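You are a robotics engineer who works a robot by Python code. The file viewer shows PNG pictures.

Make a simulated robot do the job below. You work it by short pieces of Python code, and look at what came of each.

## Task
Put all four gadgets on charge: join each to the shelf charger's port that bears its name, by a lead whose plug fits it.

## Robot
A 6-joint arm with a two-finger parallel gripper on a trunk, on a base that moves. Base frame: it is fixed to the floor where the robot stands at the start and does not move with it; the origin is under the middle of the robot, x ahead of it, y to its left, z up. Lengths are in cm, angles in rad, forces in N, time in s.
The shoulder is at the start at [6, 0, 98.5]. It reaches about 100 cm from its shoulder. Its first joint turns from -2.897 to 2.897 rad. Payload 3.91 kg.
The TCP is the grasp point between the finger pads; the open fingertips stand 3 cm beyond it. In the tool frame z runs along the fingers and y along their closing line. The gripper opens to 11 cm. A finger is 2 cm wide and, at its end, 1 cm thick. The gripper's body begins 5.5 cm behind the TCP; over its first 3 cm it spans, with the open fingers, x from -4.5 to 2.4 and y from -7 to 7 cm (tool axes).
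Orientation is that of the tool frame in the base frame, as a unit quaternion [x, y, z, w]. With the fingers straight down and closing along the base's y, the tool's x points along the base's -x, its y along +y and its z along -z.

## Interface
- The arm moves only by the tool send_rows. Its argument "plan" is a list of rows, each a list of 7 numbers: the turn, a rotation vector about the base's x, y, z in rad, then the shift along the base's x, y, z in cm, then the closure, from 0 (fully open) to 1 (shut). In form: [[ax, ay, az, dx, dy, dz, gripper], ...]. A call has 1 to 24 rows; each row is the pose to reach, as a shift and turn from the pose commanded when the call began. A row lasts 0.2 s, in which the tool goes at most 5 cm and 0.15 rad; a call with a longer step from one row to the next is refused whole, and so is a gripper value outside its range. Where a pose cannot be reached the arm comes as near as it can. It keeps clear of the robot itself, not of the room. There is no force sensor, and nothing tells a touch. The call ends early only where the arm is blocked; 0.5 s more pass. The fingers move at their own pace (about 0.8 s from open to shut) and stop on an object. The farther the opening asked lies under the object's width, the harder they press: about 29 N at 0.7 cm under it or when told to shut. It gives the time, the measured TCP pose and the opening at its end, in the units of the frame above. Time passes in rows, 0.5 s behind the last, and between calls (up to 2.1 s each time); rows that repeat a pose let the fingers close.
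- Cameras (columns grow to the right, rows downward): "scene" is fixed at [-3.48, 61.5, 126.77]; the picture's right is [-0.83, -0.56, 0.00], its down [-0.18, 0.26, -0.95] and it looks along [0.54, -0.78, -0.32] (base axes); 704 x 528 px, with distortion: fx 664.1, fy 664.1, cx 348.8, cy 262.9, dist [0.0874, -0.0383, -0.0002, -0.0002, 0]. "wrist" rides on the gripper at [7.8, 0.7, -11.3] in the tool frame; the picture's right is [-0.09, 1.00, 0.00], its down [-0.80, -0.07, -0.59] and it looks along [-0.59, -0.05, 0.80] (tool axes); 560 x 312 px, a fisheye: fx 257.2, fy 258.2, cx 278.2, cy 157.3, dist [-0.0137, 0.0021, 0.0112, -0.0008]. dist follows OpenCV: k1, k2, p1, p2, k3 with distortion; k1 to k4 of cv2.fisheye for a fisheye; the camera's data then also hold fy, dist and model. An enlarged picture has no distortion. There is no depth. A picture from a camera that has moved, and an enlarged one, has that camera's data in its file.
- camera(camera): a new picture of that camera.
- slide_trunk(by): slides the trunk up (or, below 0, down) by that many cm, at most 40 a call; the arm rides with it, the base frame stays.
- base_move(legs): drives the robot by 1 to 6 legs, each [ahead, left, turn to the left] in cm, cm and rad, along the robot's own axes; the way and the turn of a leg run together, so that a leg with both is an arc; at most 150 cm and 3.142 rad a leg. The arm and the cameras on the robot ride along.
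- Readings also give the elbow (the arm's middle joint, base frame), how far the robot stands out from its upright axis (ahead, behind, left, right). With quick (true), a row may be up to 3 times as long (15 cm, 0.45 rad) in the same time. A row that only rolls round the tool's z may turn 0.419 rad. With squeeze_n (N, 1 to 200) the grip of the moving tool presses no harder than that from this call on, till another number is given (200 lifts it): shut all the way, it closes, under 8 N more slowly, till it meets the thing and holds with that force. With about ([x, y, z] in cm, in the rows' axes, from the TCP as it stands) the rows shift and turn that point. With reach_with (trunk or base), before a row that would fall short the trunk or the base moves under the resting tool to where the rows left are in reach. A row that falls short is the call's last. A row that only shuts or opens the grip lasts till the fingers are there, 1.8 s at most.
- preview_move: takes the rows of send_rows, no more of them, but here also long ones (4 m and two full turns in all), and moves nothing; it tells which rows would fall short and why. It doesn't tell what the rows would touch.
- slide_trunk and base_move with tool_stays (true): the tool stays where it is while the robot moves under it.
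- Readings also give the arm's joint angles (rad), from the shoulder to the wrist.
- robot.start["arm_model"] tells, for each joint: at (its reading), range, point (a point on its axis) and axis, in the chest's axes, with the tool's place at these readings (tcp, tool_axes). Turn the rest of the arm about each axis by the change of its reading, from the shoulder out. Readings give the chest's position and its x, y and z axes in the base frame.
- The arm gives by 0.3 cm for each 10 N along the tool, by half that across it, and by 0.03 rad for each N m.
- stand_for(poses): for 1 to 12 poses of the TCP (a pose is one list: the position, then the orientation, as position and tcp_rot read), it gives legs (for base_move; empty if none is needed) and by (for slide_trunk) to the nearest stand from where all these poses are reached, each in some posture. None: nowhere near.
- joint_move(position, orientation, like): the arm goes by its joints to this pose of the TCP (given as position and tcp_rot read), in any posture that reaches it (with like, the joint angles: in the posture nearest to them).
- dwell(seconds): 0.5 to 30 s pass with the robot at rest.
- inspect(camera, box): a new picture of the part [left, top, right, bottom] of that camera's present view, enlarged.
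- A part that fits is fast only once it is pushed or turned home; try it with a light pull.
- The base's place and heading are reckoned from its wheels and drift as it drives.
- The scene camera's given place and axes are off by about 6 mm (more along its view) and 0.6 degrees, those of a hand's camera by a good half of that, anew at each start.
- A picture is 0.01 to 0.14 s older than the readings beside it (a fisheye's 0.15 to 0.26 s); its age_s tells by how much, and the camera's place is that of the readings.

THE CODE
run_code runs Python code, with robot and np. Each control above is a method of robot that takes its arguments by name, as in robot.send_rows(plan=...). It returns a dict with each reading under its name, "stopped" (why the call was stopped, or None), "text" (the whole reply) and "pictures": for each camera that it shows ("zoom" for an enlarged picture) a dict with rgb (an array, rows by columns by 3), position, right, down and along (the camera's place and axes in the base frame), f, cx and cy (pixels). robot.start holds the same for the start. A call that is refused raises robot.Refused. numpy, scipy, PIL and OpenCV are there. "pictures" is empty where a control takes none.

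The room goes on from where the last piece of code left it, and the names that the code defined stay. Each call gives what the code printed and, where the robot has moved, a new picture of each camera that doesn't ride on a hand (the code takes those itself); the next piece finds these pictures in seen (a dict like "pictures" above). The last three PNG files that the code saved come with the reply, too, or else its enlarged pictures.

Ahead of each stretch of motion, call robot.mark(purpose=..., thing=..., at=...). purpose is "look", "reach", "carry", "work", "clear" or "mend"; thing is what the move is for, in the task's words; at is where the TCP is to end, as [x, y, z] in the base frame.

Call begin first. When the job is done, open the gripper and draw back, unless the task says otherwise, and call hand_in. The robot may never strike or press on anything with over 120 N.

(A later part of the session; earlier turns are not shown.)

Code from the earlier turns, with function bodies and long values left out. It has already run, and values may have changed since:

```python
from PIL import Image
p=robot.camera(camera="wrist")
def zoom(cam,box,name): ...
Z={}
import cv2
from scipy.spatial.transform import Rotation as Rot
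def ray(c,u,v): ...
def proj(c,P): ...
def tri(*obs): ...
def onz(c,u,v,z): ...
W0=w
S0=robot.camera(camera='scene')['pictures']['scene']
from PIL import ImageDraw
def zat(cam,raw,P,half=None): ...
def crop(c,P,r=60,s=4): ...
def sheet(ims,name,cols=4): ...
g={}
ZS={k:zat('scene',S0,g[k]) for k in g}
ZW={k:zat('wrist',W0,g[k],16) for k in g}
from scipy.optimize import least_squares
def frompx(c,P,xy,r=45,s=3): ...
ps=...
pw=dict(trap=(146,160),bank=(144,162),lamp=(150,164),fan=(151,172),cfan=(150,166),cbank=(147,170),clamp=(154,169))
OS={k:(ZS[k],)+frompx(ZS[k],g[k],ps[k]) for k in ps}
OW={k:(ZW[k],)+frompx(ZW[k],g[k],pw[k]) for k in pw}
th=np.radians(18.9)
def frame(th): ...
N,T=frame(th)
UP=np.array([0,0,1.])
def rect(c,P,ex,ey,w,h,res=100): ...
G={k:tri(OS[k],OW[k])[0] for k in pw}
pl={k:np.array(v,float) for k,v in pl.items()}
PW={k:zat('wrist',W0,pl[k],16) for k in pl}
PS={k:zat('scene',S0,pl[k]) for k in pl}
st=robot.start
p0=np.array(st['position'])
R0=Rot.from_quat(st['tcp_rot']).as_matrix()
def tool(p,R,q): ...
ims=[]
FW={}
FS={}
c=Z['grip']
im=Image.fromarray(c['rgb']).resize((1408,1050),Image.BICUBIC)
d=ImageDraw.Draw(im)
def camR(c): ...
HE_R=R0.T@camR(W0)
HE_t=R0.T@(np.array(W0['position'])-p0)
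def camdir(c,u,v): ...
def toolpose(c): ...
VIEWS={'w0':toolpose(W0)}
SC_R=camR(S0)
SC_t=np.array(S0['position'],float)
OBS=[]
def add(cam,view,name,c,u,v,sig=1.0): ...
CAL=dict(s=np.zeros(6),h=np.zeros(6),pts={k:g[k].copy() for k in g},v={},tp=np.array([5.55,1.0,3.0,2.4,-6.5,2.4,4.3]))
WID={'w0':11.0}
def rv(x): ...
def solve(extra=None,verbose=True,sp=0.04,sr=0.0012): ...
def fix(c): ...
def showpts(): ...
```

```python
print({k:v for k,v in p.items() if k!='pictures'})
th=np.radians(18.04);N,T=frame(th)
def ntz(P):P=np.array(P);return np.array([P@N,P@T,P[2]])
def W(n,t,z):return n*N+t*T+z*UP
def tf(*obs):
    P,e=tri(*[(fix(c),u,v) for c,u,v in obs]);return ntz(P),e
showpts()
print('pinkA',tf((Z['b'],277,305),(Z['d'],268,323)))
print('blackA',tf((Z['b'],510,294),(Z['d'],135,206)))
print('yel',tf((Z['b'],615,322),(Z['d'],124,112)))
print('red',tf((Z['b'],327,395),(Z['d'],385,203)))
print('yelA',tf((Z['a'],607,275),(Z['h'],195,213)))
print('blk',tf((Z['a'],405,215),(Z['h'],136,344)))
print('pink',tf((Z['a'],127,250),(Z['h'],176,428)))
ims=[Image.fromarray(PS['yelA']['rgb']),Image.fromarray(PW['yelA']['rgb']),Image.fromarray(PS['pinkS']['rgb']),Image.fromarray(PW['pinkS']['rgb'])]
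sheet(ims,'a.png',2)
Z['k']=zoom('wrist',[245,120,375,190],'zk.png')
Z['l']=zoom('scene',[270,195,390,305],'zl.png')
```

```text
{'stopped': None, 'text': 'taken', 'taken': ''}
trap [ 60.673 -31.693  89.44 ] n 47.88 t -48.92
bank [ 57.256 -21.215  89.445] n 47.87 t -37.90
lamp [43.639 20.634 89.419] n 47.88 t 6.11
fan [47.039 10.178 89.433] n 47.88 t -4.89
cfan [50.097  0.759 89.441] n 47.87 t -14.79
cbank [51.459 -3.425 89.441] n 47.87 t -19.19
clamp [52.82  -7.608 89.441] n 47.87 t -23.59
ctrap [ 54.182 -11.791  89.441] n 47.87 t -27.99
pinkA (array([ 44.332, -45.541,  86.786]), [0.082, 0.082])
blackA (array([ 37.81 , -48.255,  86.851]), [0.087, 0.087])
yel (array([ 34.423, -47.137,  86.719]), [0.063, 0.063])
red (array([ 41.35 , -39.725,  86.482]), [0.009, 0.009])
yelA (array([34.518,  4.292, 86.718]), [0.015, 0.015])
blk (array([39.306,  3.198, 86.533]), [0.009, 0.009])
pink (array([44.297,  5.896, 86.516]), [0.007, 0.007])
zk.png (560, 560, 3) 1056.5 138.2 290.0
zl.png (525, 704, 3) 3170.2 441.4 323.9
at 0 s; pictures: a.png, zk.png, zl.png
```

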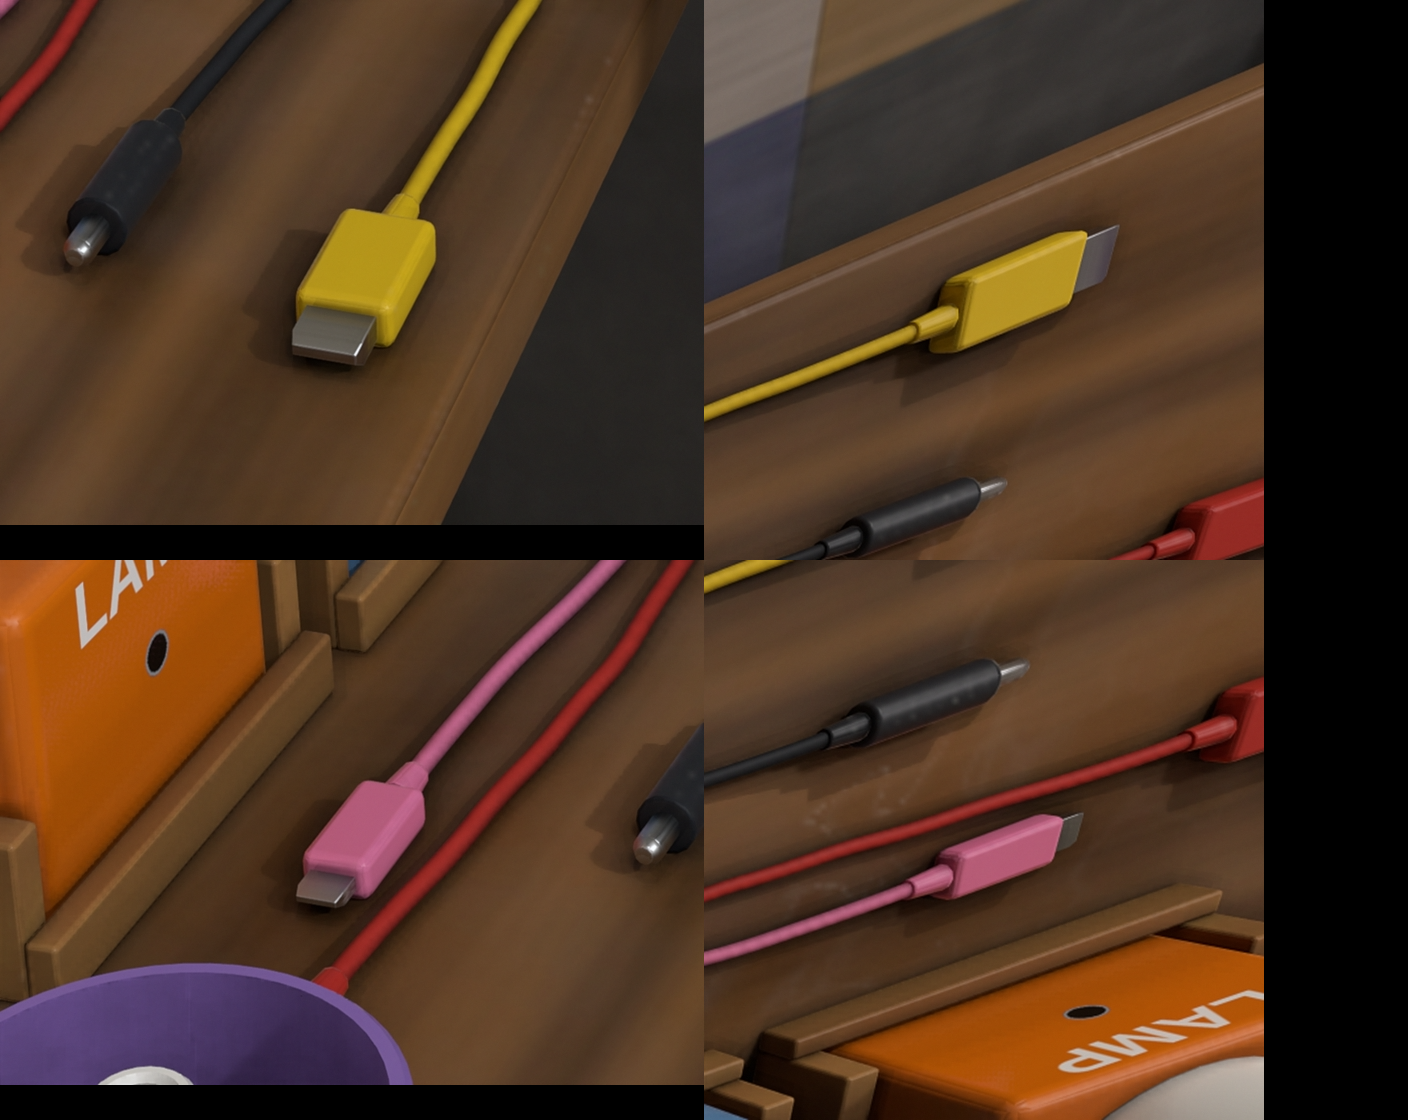

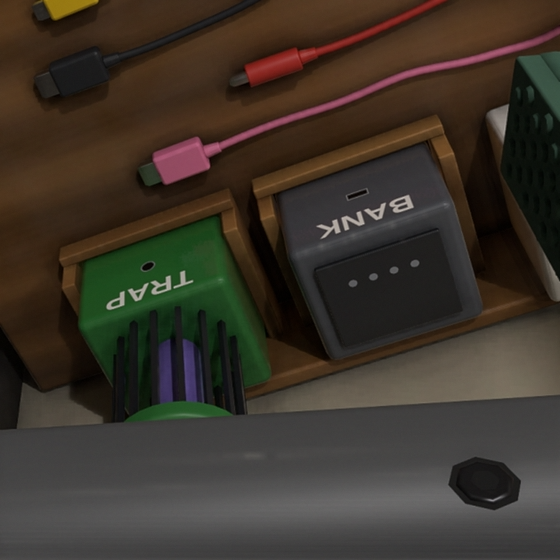

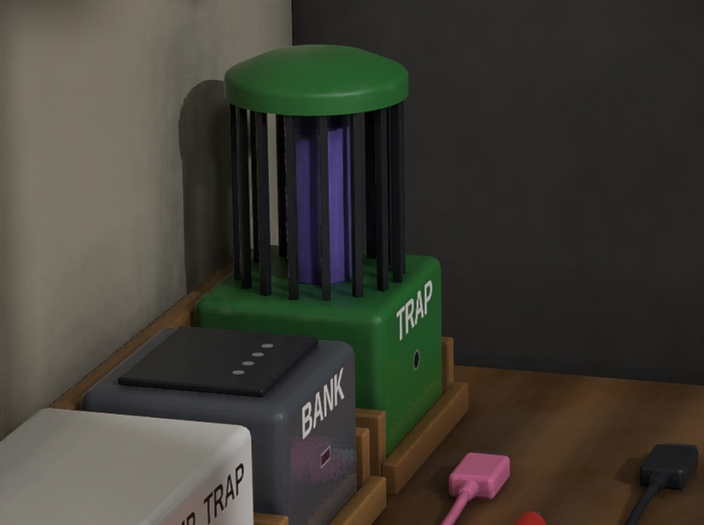

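```python
from scipy.spatial import ConvexHull
from scipy import ndimage as ndi
# plug frame: origin = centre of the body's front face, x forward, z up
def rbox(x0,x1,w,h,r):
    a=np.linspace(0,np.pi/2,4);pts=[]
    for sx,cx in((-1,x0+r),(1,x1-r)):
        for sy in(-1,1):
            for sz in(-1,1):
                for p_ in a:
                    for q in a:
                        pts.append([cx+sx*r*np.cos(p_)*np.cos(q),sy*(w/2-r+r*np.sin(p_)*np.cos(q)),sz*(h/2-r+r*np.sin(q))])
    return np.array(pts)
def cyl(x0,x1,d):
    a=np.linspace(0,2*np.pi,32,endpoint=False)
    return np.array([[x,d/2*np.cos(t),d/2*np.sin(t)] for x in(x0,x1) for t in a])
def hull2(c,P):
    uv=proj(c,P);return uv[ConvexHull(uv).vertices]
def cmask(c,col):
    a=c['rgb'].astype(float);a=ndi.gaussian_filter(a,(0.7,0.7,0));r,g_,b=a[...,0],a[...,1],a[...,2]
    if col=='pink':return ((r-g_)>28)&(b>g_+2)
    if col=='yel':return ((g_-b)/(g_+b+8)>0.52)&(g_>40)
    if col=='red':return ((r-g_)/(r+g_+8)>0.42)&(b<g_+12)
    if col=='black':return (b>=r-1.5)&(r<110)
def contour(c,col,P,openr):
    m=cmask(c,col).astype(np.uint8)
    m=ndi.binary_fill_holes(m).astype(np.uint8)
    lab,_=ndi.label(m);u,v=proj(c,P)[0];l=lab[int(v),int(u)]
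    m=(lab==l).astype(np.uint8)
    cs,_=cv2.findContours(m,cv2.RETR_EXTERNAL,cv2.CHAIN_APPROX_NONE)
    return max(cs,key=len)[:,0,:].astype(float)
def sdist(poly,pts):
    a=poly;b=np.roll(poly,-1,0);e=b-a;L=np.linalg.norm(e,axis=1);k=L>1e-6;a,e,L=a[k],e[k],L[k]
    nrm=np.stack([e[:,1],-e[:,0]],1)/L[:,None]
    return np.max(((pts[:,None,:]-a[None])*nrm[None]).sum(2),1)
def Rplug(yaw,pitch=0,roll=0): return (Rot.from_euler('z',th+yaw)*Rot.from_euler('y',pitch)*Rot.from_euler('x',roll)).as_matrix()
init=dict(pinkA=(44.33,-45.5,-1),blackA=(37.8,-48.25,-1),yelS=(34.4,-47.1,-1),redS=(41.35,-39.7,-1),yelA=(34.5,4.3,1),blackS=(39.3,3.2,1),pinkS=(44.3,5.9,1))
def colof(k):return k[:-1]
def kind(k):return 'A' if k[-1]=='A' else ('C' if colof(k) in('pink','yel') else 'B')
DIM=dict(A=[2.6,1.8,0.9],C=[2.4,1.3,0.75],B=[2.6,1.15,1.15])
def body(kd,D):return cyl(-D[0],0,D[1]) if kd=='B' else rbox(-D[0],0,D[1],D[2],0.14)
FIT={};ims=[]
for k,(n,t,s) in init.items():
    kd=kind(k);cams=[fix(PS[k]),fix(PW[k])];C=[contour(c,colof(k),W(n,t,86.5),0) for c in cams]
    D=DIM[kd];x0=np.array([n,t+s*D[0]/2,86.3,s*np.pi/2]+D)
    for i,c in enumerate(cams):
        h=hull2(c,W(*x0[:3])+body(kd,D)@Rplug(x0[3]).T);C[i]=C[i][np.abs(sdist(h,C[i]))<14][::2]
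    def f(x):
        P=W(*x[:3])+body(kd,x[4:])@Rplug(x[3]).T
        return np.concatenate([sdist(hull2(c,P),ci)+0.5 for c,ci in zip(cams,C)]+[(x[4:]-D)/0.3])
    o=least_squares(f,x0,loss='cauchy',f_scale=1.0,diff_step=None,x_scale=0.1)
    x=o.x;FIT[k]=x;print(k,x[:3],np.degrees(x[3]).round(1),x[4:],'bottom',x[2]-x[6 if kd!='B' else 5]/2)
    for c,ci in zip(cams,C):
        im=Image.fromarray(c['rgb']);d=ImageDraw.Draw(im);h=hull2(c,W(*x[:3])+body(kd,x[4:])@Rplug(x[3]).T)
        d.line([tuple(q) for q in h]+[tuple(h[0])],fill='cyan');m=h.mean(0).astype(int)
        ims.append(im.crop((m[0]-130,m[1]-110,m[0]+130,m[1]+110)))
sheet(ims,'fit.png',4)
```

```text
pinkA [ 44.491 -46.952  86.344] -89.6 [2.574 1.665 0.873] bottom 85.90708524820596
blackA [ 37.997 -49.623  86.402] -91.3 [2.456 1.502 0.84 ] bottom 85.98226621249135
yelS [ 34.558 -48.41   86.332] -89.9 [2.381 1.236 0.753] bottom 85.95582788823366
redS [ 41.348 -41.012  86.412] -91.7 [2.7   1.084 1.15 ] bottom 85.87002487534173
yelA [34.568  5.556 86.352] 90.2 [2.546 1.644 0.829] bottom 85.93694484586305
blackS [39.42   4.348 86.418] 89.5 [2.725 0.888 1.15 ] bottom 85.97401314264492
pinkS [44.305  7.006 86.252] 90.1 [2.331 1.217 0.786] bottom 85.85926288732843
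at 0 s; pictures: fit.png
```

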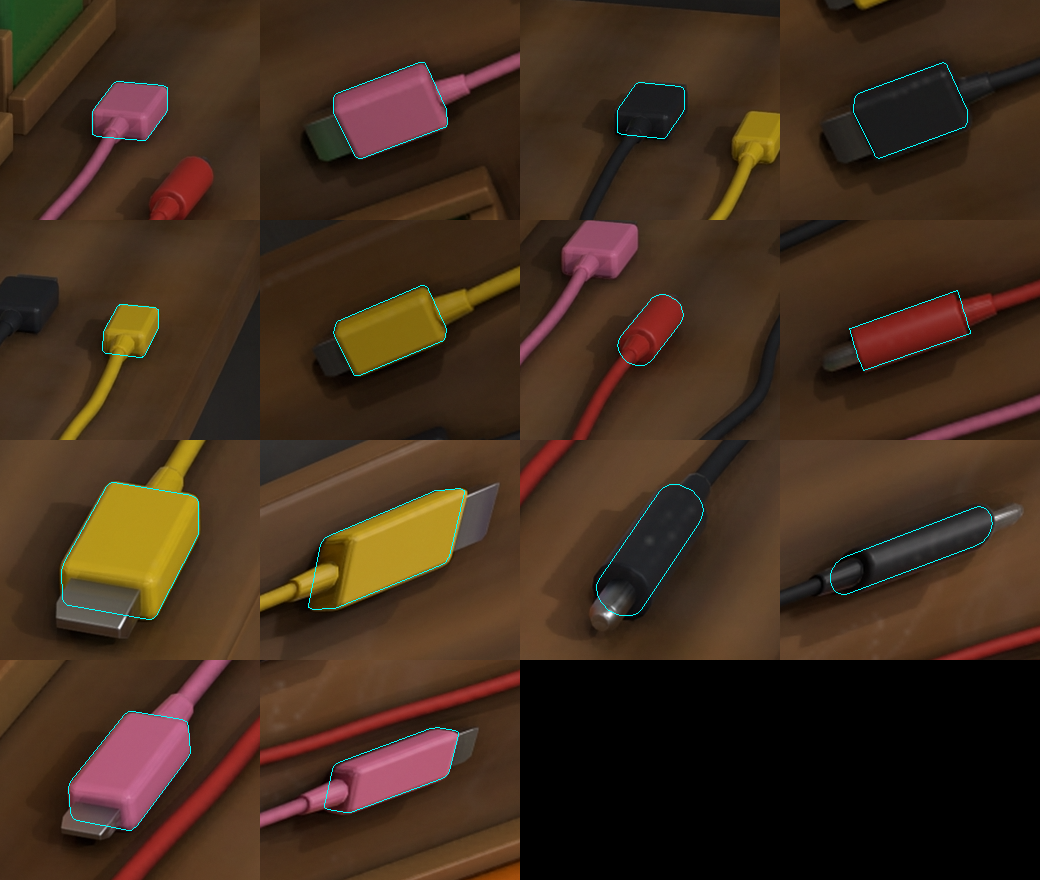

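```python
def onplane(c,u,v,nrm,val):
    o,d=ray(fix(c),u,v);return ntz(o+d*(val-o@nrm)/(d@nrm))
ZSH=85.93
print('trap top front corners',onplane(Z['l'],378,318,N,47.9),onplane(Z['l'],440,260,N,47.9))
print('trap rear',onplane(Z['l'],199,303,UP,91.4))
print('trap cap L,R,top',[onplane(Z['l'],u,v,T,-48.92) for u,v in((224,80),(409,80),(317,45),(409,97))])
print('bank top',onplane(Z['l'],272,402,N,47.9),onplane(Z['l'],354,345,N,47.9))
print('charger top',onplane(Z['c'],277,203,N,47.9),onplane(Z['c'],514,3,N,47.9),onplane(Z['c'],285,436,N,47.9))
print('fan hub',tf((Z['i'],489,155),(W0,984/2,235/2)),'fan ring top',onplane(Z['i'],500,33,T,-4.89),onplane(Z['i'],470,277,T,-4.89))
print('lamp cap',[onplane(Z['i'],u,v,T,6.11) for u,v in((160,215),(395,208),(395,235),(283,85),(402,440),(202,465))])
print('purple hub',tf((S0,187,510),(Z['e'],519,385)))
print('purple rim', [onplane(S0,u,v,UP,93) for u,v in((139,522),(235,520),(190,486))])
print('purple base', [onplane(Z['h'],u,v,UP,ZSH) for u,v in((484,240),(495,275),(520,175))])
print('redA', [onplane(Z['h'],u,v,UP,ZSH+.85) for u,v in((307,336),(369,319),(358,356),(296,378),(386,317))])
print('shelf edge',[onplane(Z['h'],u,v,UP,ZSH) for u,v in((0,240),(280,122),(555,0))], onplane(W0,412/2,200/2,UP,ZSH))
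print('rail',)
cg=fix(Z['grip'])
for (u,v) in((663,378),(945,376),(668,240),(951,255),(690,90),(953,110)):
    o,d=ray(cg,u/2,v/2);o=R0.T@(o-p0);d=R0.T@d;print(o+d*(2.25-o[0])/d[0])
for (u,v) in((394,380),(394,246),(388,345),(388,135),(478,30),(402,100)):
    o,d=ray(cg,u/2,v/2);o=R0.T@(o-p0);d=R0.T@d;print('back',o+d*(5.3-o[1])/d[1])
# lead paths
def trace(col):
    c=fix(Z['j']);m=cmask(c,col);vs,us=np.nonzero(m)
    P=np.array([onplane(Z['j'],u,v,UP,ZSH+.2) for u,v in zip(us[::3],vs[::3])])
    P=P[(P[:,0]>30)&(P[:,0]<46.5)]
    return [(t,round(float(np.median(P[np.abs(P[:,1]-t)<1,0])),1)) for t in range(-44,4,4) if (np.abs(P[:,1]-t)<1).any()]
for col in('pink','red','yel'):print(col,trace(col))
```

```text
trap top front corners [ 47.9   -44.219  92.508] [ 47.9   -52.256  92.388]
trap rear [ 55.942 -47.482  91.4  ]
trap cap L,R,top [array([ 55.286, -48.92 ,  99.694]), array([ 48.121, -48.92 , 100.165]), array([ 51.638, -48.92 , 101.249]), array([ 48.123, -48.92 ,  99.529])]
bank top [ 47.9   -32.563  93.194] [ 47.9   -41.361  92.384]
charger top [ 47.9   -11.727  93.04 ] [ 47.9   -30.53   92.049] [ 47.9   -11.589  86.289]
fan hub (array([50.222, -4.883, 98.608]), [0.002, 0.002]) fan ring top [ 49.487  -4.89  103.288] [51.321 -4.89  93.672]
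lamp cap [array([ 56.027,   6.11 , 100.108]), array([ 47.622,   6.11 , 101.338]), array([ 47.696,   6.11 , 100.436]), array([ 51.118,   6.11 , 104.969]), array([48.032,  6.11 , 93.345]), array([55.529,  6.11 , 91.265])]
purple hub (array([39.789, 20.676, 92.823]), [0.085, 0.085])
purple rim [array([42.537, 22.954, 93.   ]), array([35.729, 20.905, 93.   ]), array([41.006, 18.149, 93.   ])]
purple base [array([41.002, 17.309, 85.93 ]), array([42.843, 18.372, 85.93 ]), array([38.728, 17.711, 85.93 ])]
redA [array([41.964, 10.33 , 86.78 ]), array([42.269, 12.758, 86.78 ]), array([43.893, 12.845, 86.78 ]), array([43.853, 10.433, 86.78 ]), array([42.48 , 13.457, 86.78 ])]
shelf edge [array([32.467, -2.898, 85.93 ]), array([32.538,  7.483, 85.93 ]), array([32.377, 16.39 , 85.93 ])] [ 32.277 -59.     85.93 ]
rail
[ 2.25   5.657 -5.495]
[ 2.25  -5.477 -5.578]
[ 2.25   5.735 -7.439]
[ 2.25  -5.392 -7.454]
[ 2.25   5.23  -9.543]
[ 2.25 -5.07 -9.66]
back [-2.384  5.3   -5.484]
back [-2.472  5.3   -7.435]
back [-2.509  5.3   -5.997]
back [-2.646  5.3   -9.035]
back [ -1.209   5.3   -10.483]
back [-2.432  5.3   -9.529]
pink [(-44, 44.5), (-40, 44.4), (-36, 44.4), (-32, 44.6), (-28, 45.0), (-24, 44.3), (-20, 44.3), (-16, 44.3), (-12, 44.0), (-8, 43.9), (-4, 43.8), (0, 44.3)]
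red [(-40, 41.5), (-36, 41.8), (-32, 41.4), (-28, 41.3), (-24, 41.7), (-20, 42.2), (-16, 42.2), (-12, 42.6), (-8, 43.0), (-4, 42.6), (0, 42.6)]
yel [(-44, 34.7), (-40, 34.9), (-36, 35.0), (-32, 35.0), (-28, 34.9), (-24, 34.8), (-20, 34.4), (-16, 34.4), (-12, 34.0), (-8, 34.6), (-4, 34.8), (0, 34.8)]
at 0 s; pictures: none, as the robot has not moved
```

```python
from scipy.interpolate import CubicSpline, PchipInterpolator
def Rtool(yaw,tilt,roll=0.):
    # yaw: plug's forward direction from the wall normal (deg); tilt: fingers lean (deg); roll about the plug's axis (deg)
    a=np.radians(tilt)
    z=np.array([np.sin(a),0,-np.cos(a)]);x=-np.array([np.cos(a),0,np.sin(a)]);y=np.cross(z,x)
    return Rplug(np.radians(yaw),0,np.radians(roll))@np.stack([x,y,z],1)
EOFF=np.array([0,0,3.0])
def pose(q):  # q=(n,t,z of the fingertips' middle, yaw, tilt, roll)
    R=Rtool(*q[3:6]);return W(*q[:3])-R@EOFF,R
CMD=dict(p=p0.copy(),R=R0.copy(),w=11.0)
CMD['q']=np.concatenate([ntz(p0+R0@EOFF),[-18.04,0,0]])
def rowsfor(Q,ws):
    rows=[]
    for q,w_ in zip(Q,ws):
        p_,R=pose(q)
        rows.append([float(v) for v in list(Rot.from_matrix(R@CMD['R'].T).as_rotvec())+list(p_-CMD['p'])+[min(1,max(0,1-w_/11))]])
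    return rows
def path(way,vmax=3.5,wmax=0.125,nmin=3,ease=True):
    K=np.array([CMD['q']]+[list(q) for q in way],float)
    def seglen(a,b):
        pa,Ra=pose(a);pb,Rb=pose(b)
        return max(np.linalg.norm(pa-pb)/vmax,Rot.from_matrix(Ra@Rb.T).magnitude()/wmax,1e-3)
    s=np.concatenate([[0],np.cumsum([max(seglen(a,b),0.0)**0.75 for a,b in zip(K[:-1],K[1:])])])
    sp=PchipInterpolator(s,K);D=sp(np.linspace(0,s[-1],300))
    L=np.concatenate([[0],np.cumsum([seglen(a,b) for a,b in zip(D[:-1],D[1:])])])
    for n in range(nmin,60):
        u=np.arange(1,n+1)/n
        if ease:
            a=min(0.5,2.5/n);vv=1/(1-a)
            e=np.where(u<a,vv*u*u/(2*a),np.where(u>1-a,1-vv*(1-u)**2/(2*a),vv*(u-a/2)))
        else:e=u
        if np.max(np.diff(np.concatenate([[0],e])))*L[-1]<=1.0:break
    Q=np.stack([np.interp(e*L[-1],L,D[:,i]) for i in range(6)],1);Q[-1]=K[-1]
    return Q
def status(r):
    R=Rot.from_quat(r['tcp_rot']).as_matrix();pp=np.array(r['position'])
    print('t',r['time'],'E',ntz(pp+R@EOFF),'dp',ntz(pp-CMD['p']),'dr',ntz(Rot.from_matrix(R@CMD['R'].T).as_rotvec()),'w',r['width'],'stop',r['stopped'],'J',r['joint angles'],'trunk',r.get('trunk travel left (down, up)'))
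LAST={}
def send(Q,ws,**kw):
    Q=np.array(Q,float)
    if np.isscalar(ws):ws=[ws]*len(Q)
    for i in range(0,len(Q),24):
        q=Q[i:i+24];r=robot.send_rows(plan=rowsfor(q,ws[i:i+24]),**kw)
        CMD['p'],CMD['R']=pose(q[-1]);CMD['q']=q[-1].copy();CMD['w']=ws[i:i+24][-1];LAST['r']=r
        status(r)
        if r['stopped']:print(r['text']);break
    return r
def mark(purpose,thing,q):robot.mark(purpose=purpose,thing=thing,at=[round(float(v),1) for v in pose(q)[0]])
tests=dict(pinkA=(44.5,-45.7,86.4,-90,20,0),cfan=(46.6,-14.8,89.5,0,20,0),blackA=(38,-48.4,86.4,-90,20,0),redA=(43.1,11.6,86.4,90,20,0),yelA=(34.5,4.3,86.4,90,20,0),trap=(46.6,-48.9,89.5,0,22,0),lamp=(46.6,6.1,89.5,0,22,0),yelS=(34.5,-47.2,86.4,-90,20,0))
for k,q in tests.items():
    r=robot.preview_move(plan=rowsfor([q],[3]));print(k,r['text'])
```

```text
pinkA every row is in reach
cfan every row is in reach
blackA every row is in reach
redA every row is in reach
yelA every row is in reach
trap every row is in reach
lamp every row is in reach
yelS every row is in reach
at 0 s; pictures: scene
```

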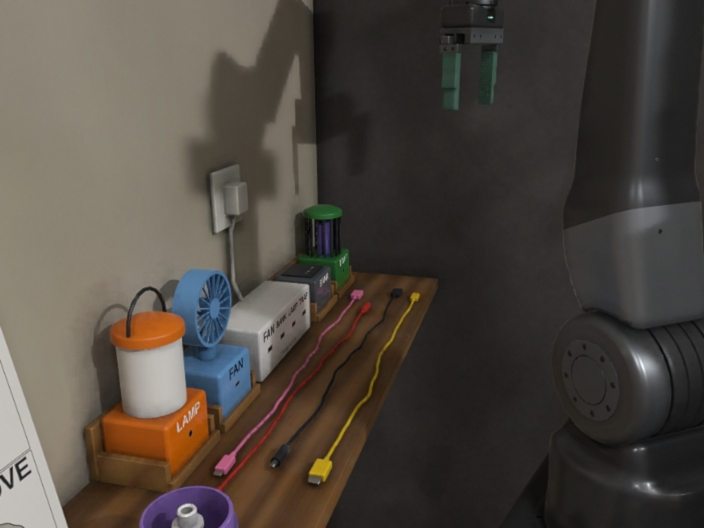

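```python
mark('reach','pink lead, charger plug',(44.49,-45.7,86.42,-90,20,0))
Q=path([(43.7,-43.6,92.2,-90,20,0)])
ws=list(np.interp(np.arange(1,len(Q)+1),[0,len(Q)*0.7],[11,2.7]))
print(len(Q))
r=send(Q,ws)
def snap():
    w_=robot.camera(camera='wrist')['pictures']['wrist'];s_=robot.camera(camera='scene')['pictures']['scene']
    return w_,s_
W1,S1=snap()
pp,RR=toolpose(W1);print('tool from cam',pp,'reading',r['position'],'cmd',CMD['p'],Rot.from_matrix(RR@CMD['R'].T).as_rotvec())
Image.fromarray(W1['rgb']).resize((1120,624),Image.LANCZOS).save('w.png')
print(r['pictures'].keys())
```

```text
13
t 4.2 E [ 43.799 -43.328  92.13 ] dp [ 0.102  0.27  -0.069] dr [ 0.001 -0.    -0.003] w 2.7 stop None J [0.288, 0.632, 0.0, 1.517, -0.389, 0.829, 1.211] trunk [-40.0, 14.0]
tool from cam [ 54.574 -26.975  95.081] reading [54.75, -26.66, 94.95] cmd [ 54.736 -26.948  95.019] [-0.001  0.003 -0.001]
dict_keys([])
at 4 s; pictures: scene, w.png
```

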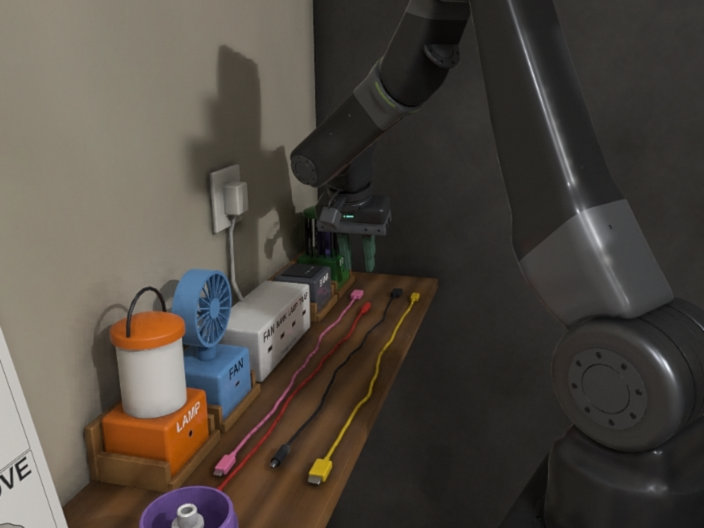

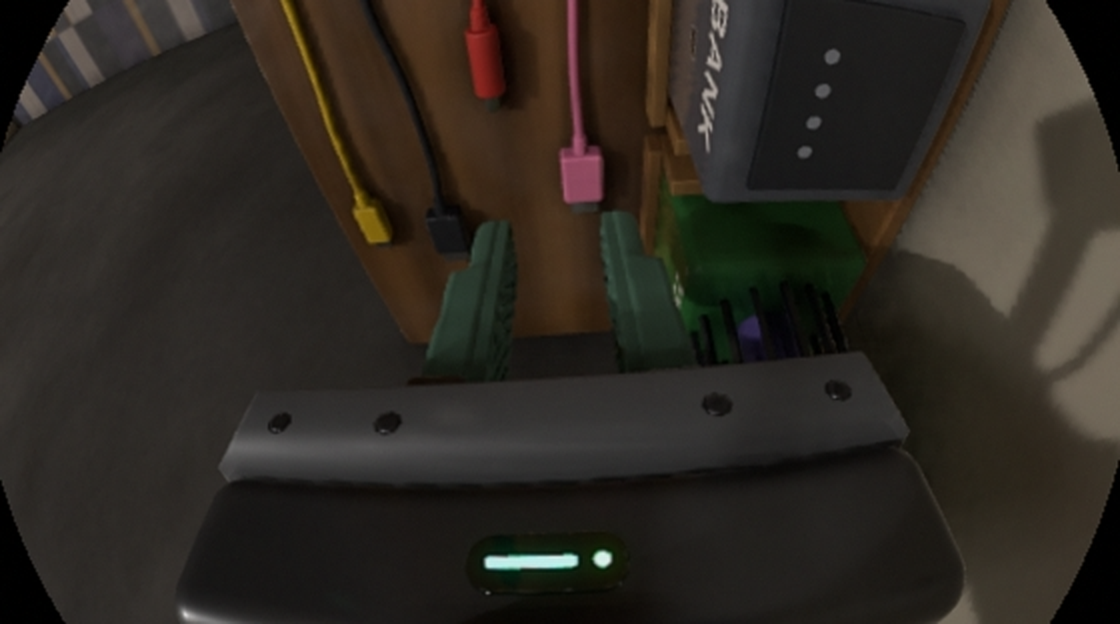

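```python
# use the stated hand-eye offset as nominal
dHE=HE_t-np.array([7.8,0.7,-11.3]);HE_t=np.array([7.8,0.7,-11.3]);CAL['h'][3:]+=dHE
VIEWS['w0']=toolpose(W0);VIEWS['w1']=toolpose(W1);WID['w1']=2.7
CMD['off']=VIEWS['w0'][0]-p0
print(CMD['off'],VIEWS['w1'][0]-CMD['p'])
def wz(box):return robot.inspect(camera='wrist',box=box)['pictures']['zoom']
def sz(box):return robot.inspect(camera='scene',box=box)['pictures']['zoom']
A1=wz([235,60,325,150]);A2=wz([370,10,450,90]);A3=sz([300,215,416,303])
print(A1['f'],A2['f'],A3['f'])
sheet([Image.fromarray(A1['rgb']),Image.fromarray(A2['rgb'])],'a.png',2)
Image.fromarray(A3['rgb']).resize((1408,1050),Image.BICUBIC).save('b.png')
```

```text
[-0.179  0.103  0.051] [-0.121  0.181  0.049]
1500.2 1035.7 3965.0
at 4 s; pictures: a.png, b.png
```

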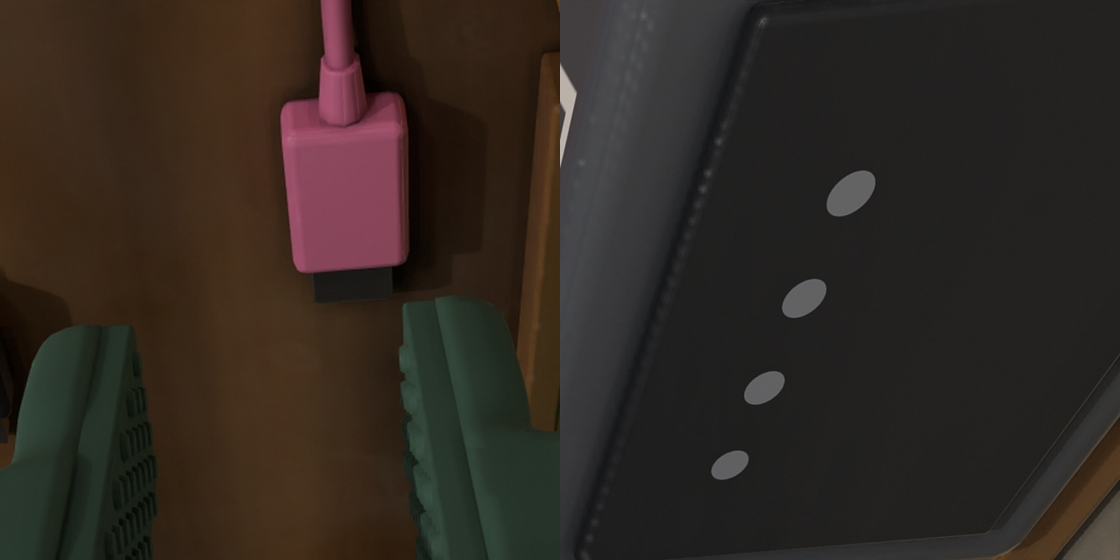

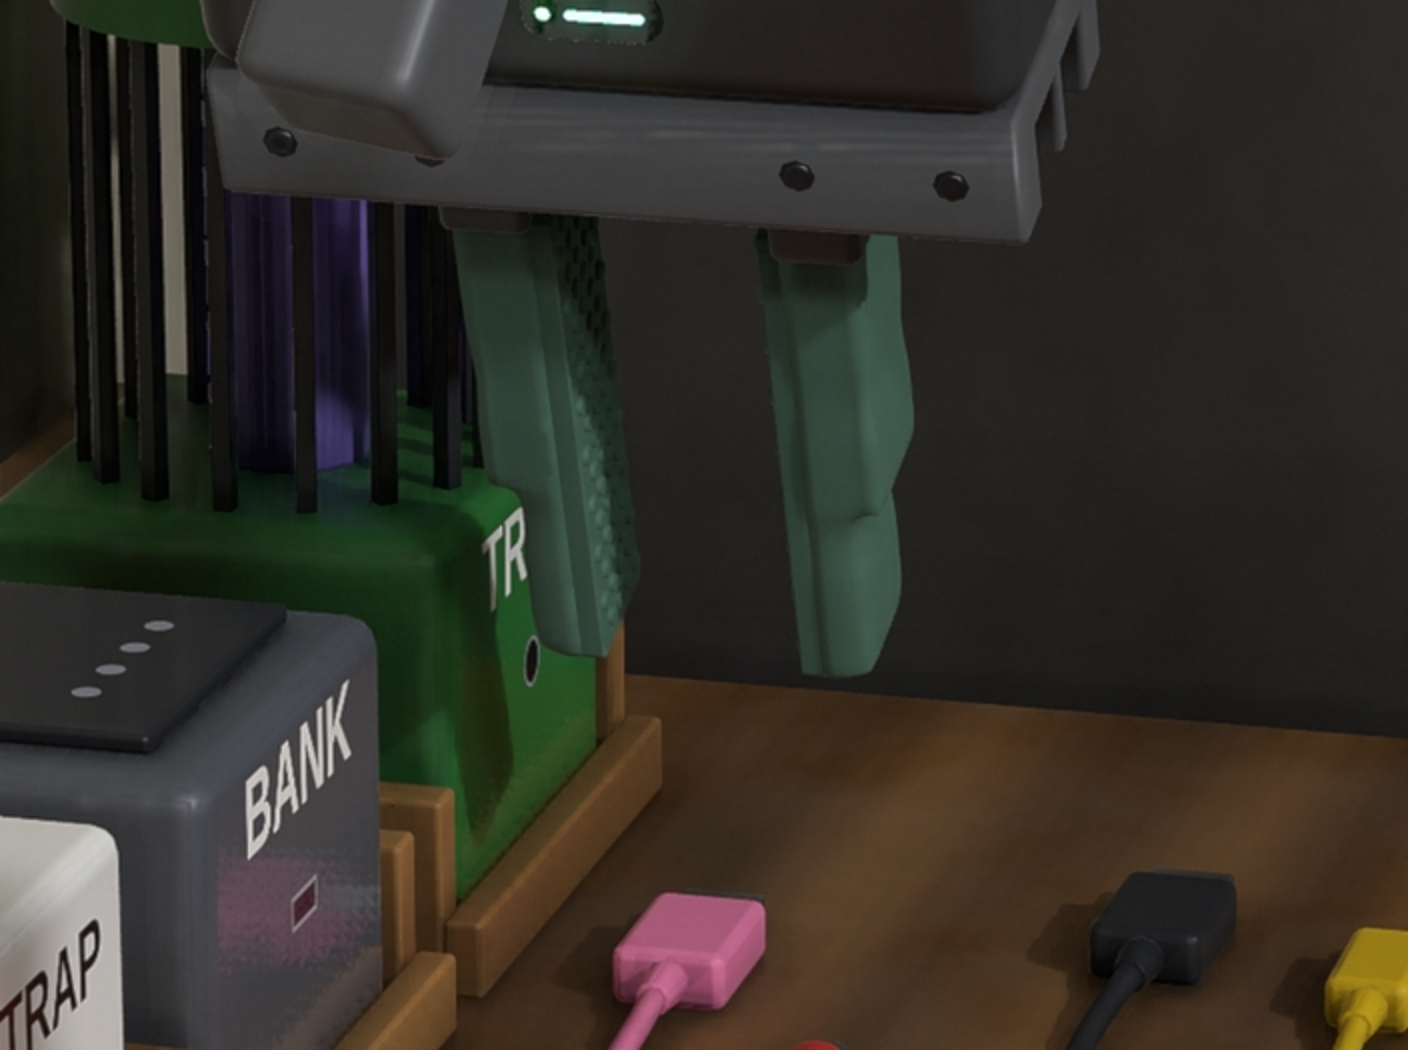

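```python
h2=lambda u,v:((u+.5)/2-.5,(v+.5)/2-.5)
for i,(a,b,c) in enumerate(zip([(291,193),(244,298),(204,387),(169,465)],[(86,692),(110,669),(135,647),(159,626)],[(415,264),(394,270),(373,277),(353,283)])):
    n='led%d'%i;add('w','w1',n,A2,*a,1);add('s','w1',n,A3,*h2(*b),0.6);add('w','w0',n,Z['k'],*c,0.7)
    CAL['pts'][n]=tri((fix(A2),*a),(fix(A3),*h2(*b)))[0]
add('w','w1','f:-1:1',A1,133,325,2);add('w','w1','f:1:1',A1,404,304,2)
add('s','w1','f:1:1',A3,*h2(606,657),1.2);add('s','w1','f:1:-1',A3,*h2(640,577),1.5);add('s','w1','f:-1:1',A3,*h2(802,672),1.2)
for i,a in((0,(280,141)),(2,(797,175)),(3,(951,185))):add('s','w1','sc:%d'%i,A3,*h2(*a),0.8)
o=solve(sp=0.06,sr=0.002);showpts();print(CAL['v'])
VID={}
def fixv(c,v):
    c=dict(c);p_,Rt=VIEWS[v];d=CAL['v'].get(v,np.zeros(6));p_=p_+d[3:];Rt=rv(d[:3])@Rt
    R=Rt@rv(CAL['h'][:3])@HE_R;t=p_+Rt@(HE_t+CAL['h'][3:])
    c.update(position=t,right=R[:,0],down=R[:,1],along=R[:,2]);return c
def fitplug(k,cams,x0,D=None,free=True,show=None,gate=14):
    kd=kind(k);D=np.array(DIM[kd] if D is None else D);x0=np.concatenate([x0[:4],D]);C=[]
    for c in cams:
        ci=contour(c,colof(k),W(*x0[:3])+Rplug(x0[3])@np.array([-1.2,0,0.3]),0)
        h=hull2(c,W(*x0[:3])+body(kd,D)@Rplug(x0[3]).T);C.append(ci[np.abs(sdist(h,ci))<gate][::2])
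    def f(x):
        P=W(*x[:3])+body(kd,x[4:])@Rplug(x[3]).T
        return np.concatenate([sdist(hull2(c,P),ci)+0.5 for c,ci in zip(cams,C)]+[(x[4:]-D)/(0.3 if free else 0.002)])
    x=least_squares(f,x0,loss='cauchy',f_scale=1.0,x_scale=0.1).x
    print(k,x[:3],np.degrees(x[3]).round(1),x[4:],'bottom',(x[2]-x[6 if kd!='B' else 5]/2).round(3))
    if show is not None:
        for c in cams:
            im=Image.fromarray(c['rgb']);d=ImageDraw.Draw(im);h=hull2(c,W(*x[:3])+body(kd,x[4:])@Rplug(x[3]).T)
            d.line([tuple(q) for q in h]+[tuple(h[0])],fill='cyan');m=h.mean(0).astype(int)
            show.append(im.crop((m[0]-160,m[1]-160,m[0]+160,m[1]+160)))
    return x
DIM=dict(A=[2.55,1.65,0.85],C=[2.35,1.22,0.75],B=[2.55,1.05,1.05])
ims=[]
FIT['pinkA']=fitplug('pinkA',[fix(PS['pinkA']),fixv(PW['pinkA'],'w0'),fixv(A1,'w1')],FIT['pinkA'],show=ims)
sheet(ims,'fit.png')
def truepose(v):
    p_,Rt=VIEWS[v];d=CAL['v'].get(v,np.zeros(6));return p_+d[3:],rv(d[:3])@Rt
pp,RR=truepose('w1');print('E true',ntz(pp+RR@EOFF),'cmd',CMD['q'],ntz(Rot.from_matrix(RR@CMD['R'].T).as_rotvec()))
```

```text
cost 11.114935640772332 s [-0.011 -0.014 -0.005 -0.072  0.062 -0.087] h [ 0.003 -0.004 -0.003  0.149 -0.083 -0.205] tp [ 5.586  0.968  2.999  2.318 -6.418  2.528  4.606]
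bad []
trap [ 60.829 -31.609  89.56 ] n 48.05 t -48.89
bank [ 57.408 -21.105  89.554] n 48.05 t -37.85
lamp [43.799 20.836 89.467] n 48.10 t 6.25
fan [47.195 10.356 89.5  ] n 48.08 t -4.77
cfan [50.247  0.918 89.529] n 48.06 t -14.69
cbank [51.611 -3.276 89.53 ] n 48.06 t -19.10
clamp [52.975 -7.471 89.531] n 48.06 t -23.51
ctrap [ 54.338 -11.666  89.532] n 48.05 t -27.92
led0 [ 59.372 -18.87   92.886] n 50.61 t -36.33
led1 [ 59.686 -19.833  92.886] n 50.61 t -37.34
led2 [ 59.997 -20.799  92.883] n 50.61 t -38.36
led3 [ 60.307 -21.765  92.878] n 50.60 t -39.37
{'w0': array([ 0.001, -0.001, -0.001,  0.042, -0.009,  0.   ]), 'w1': array([ 0.001,  0.001,  0.001, -0.042,  0.009,  0.   ])}
pinkA [ 44.574 -46.881  86.526] -89.9 [2.628 1.652 0.791] bottom 86.131
E true [ 43.593 -43.368  92.249] cmd [ 43.7 -43.6  92.2 -90.   20.    0. ] [ 0.     0.004 -0.   ]
at 4 s; pictures: fit.png
```

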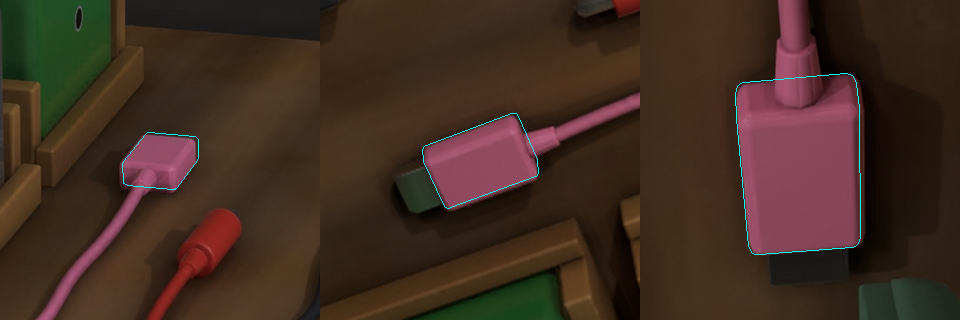

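```python
OFF=np.array([-0.11,0.23,0.05])   # true minus commanded, shelf frame
def cq(n,t,z,yaw,tilt,roll=0):return np.array([n-OFF[0],t-OFF[1],z-OFF[2],yaw,tilt,roll],float)
qg=cq(44.57,-45.63,86.55,-90,20)
mark('reach','pink lead, charger plug',qg)
Q=path([cq(44.5,-45.1,88.3,-90,20),qg],vmax=1.6)
print(len(Q))
r=send(list(Q)+[qg],[2.7]*len(Q)+[0])
W2,S2=snap()
B1=wz([235,85,325,175]);B2=sz([300,235,416,323])
Image.fromarray(B1['rgb']).save('a.png');Image.fromarray(B2['rgb']).resize((1408,1050),Image.BICUBIC).save('b.png')
VIEWS['w2']=toolpose(W2);WID['w2']=r['width'];print(ntz(VIEWS['w2'][0]-CMD['p']))
```

```text
7
t 6.8 E [ 44.728 -45.831  86.337] dp [ 0.05   0.019 -0.159] dr [ 0.004 -0.    -0.003] w 1.59 stop None J [0.316, 0.757, 0.0, 1.496, -0.426, 0.724, 1.239] trunk [-40.0, 14.0]
[-0.177  0.215 -0.067]
at 7 s; pictures: scene, a.png, b.png
```

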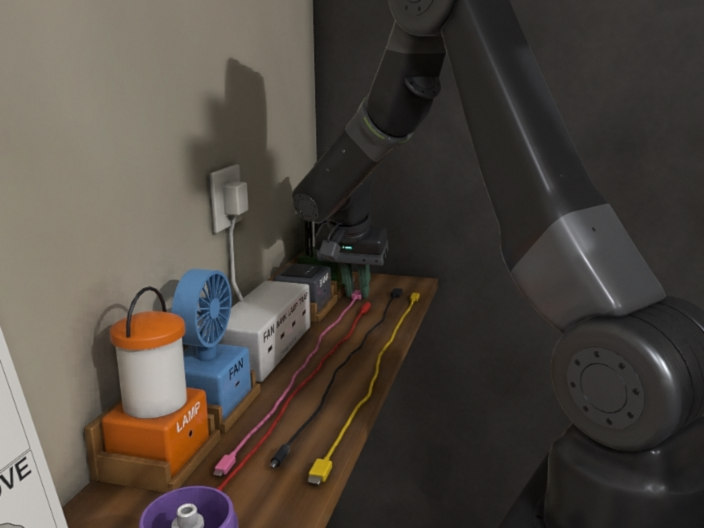

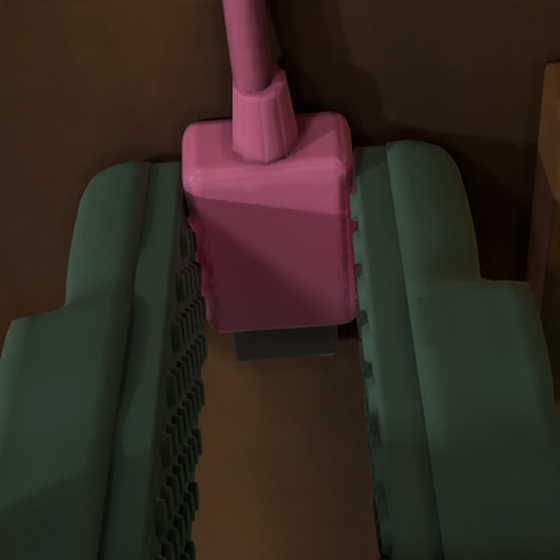

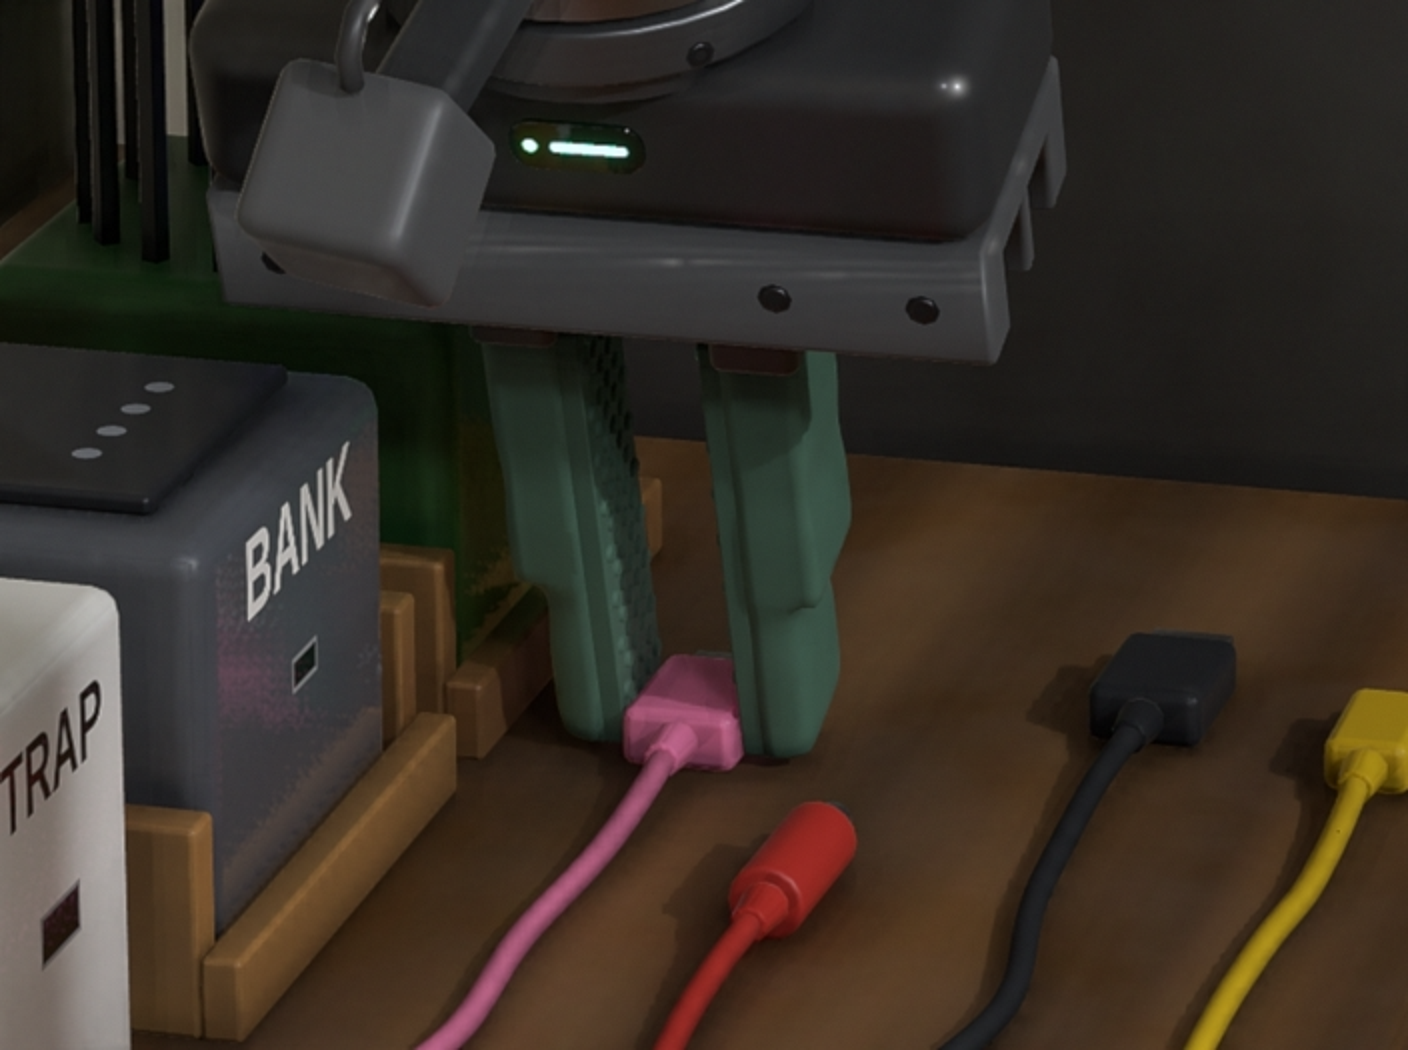

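```python
qp=cq(44.9,-14.69,89.58,0,20)
mark('carry','pink lead to the charger port FAN',qp)
Q=path([cq(44.0,-43.8,92.5,-88,20),cq(42.0,-34,98.5,-52,20),cq(42.3,-20,95.5,-10,20),cq(43.8,-15.0,90.8,0,20),qp],vmax=3.0)
print(len(Q))
r=send(Q,0)
W3,S3=snap()
C1=wz([240,100,320,180]);C2=zat('scene',fix(S3),W(47.3,-14.7,89.5))
sheet([Image.fromarray(C1['rgb']).resize((1120,1120),Image.BICUBIC)],'a.png');Image.fromarray(C2['rgb']).resize((1408,1050),Image.BICUBIC).save('b.png')
Image.fromarray(W3['rgb']).resize((1120,624),Image.LANCZOS).save('w.png')
VIEWS['w3']=toolpose(W3);WID['w3']=r['width'];print(ntz(VIEWS['w3'][0]-CMD['p']))
```

```text
19
t 11.5 E [ 44.986 -14.804  89.502] dp [-0.026  0.12  -0.029] dr [-0.    -0.001 -0.003] w 1.59 stop None J [-0.115, 0.37, 0.0, 1.95, 0.15, 0.483, -0.319] trunk [-40.0, 14.0]
[-0.039  0.068 -0.091]
at 12 s; pictures: scene, a.png, b.png, w.png
```

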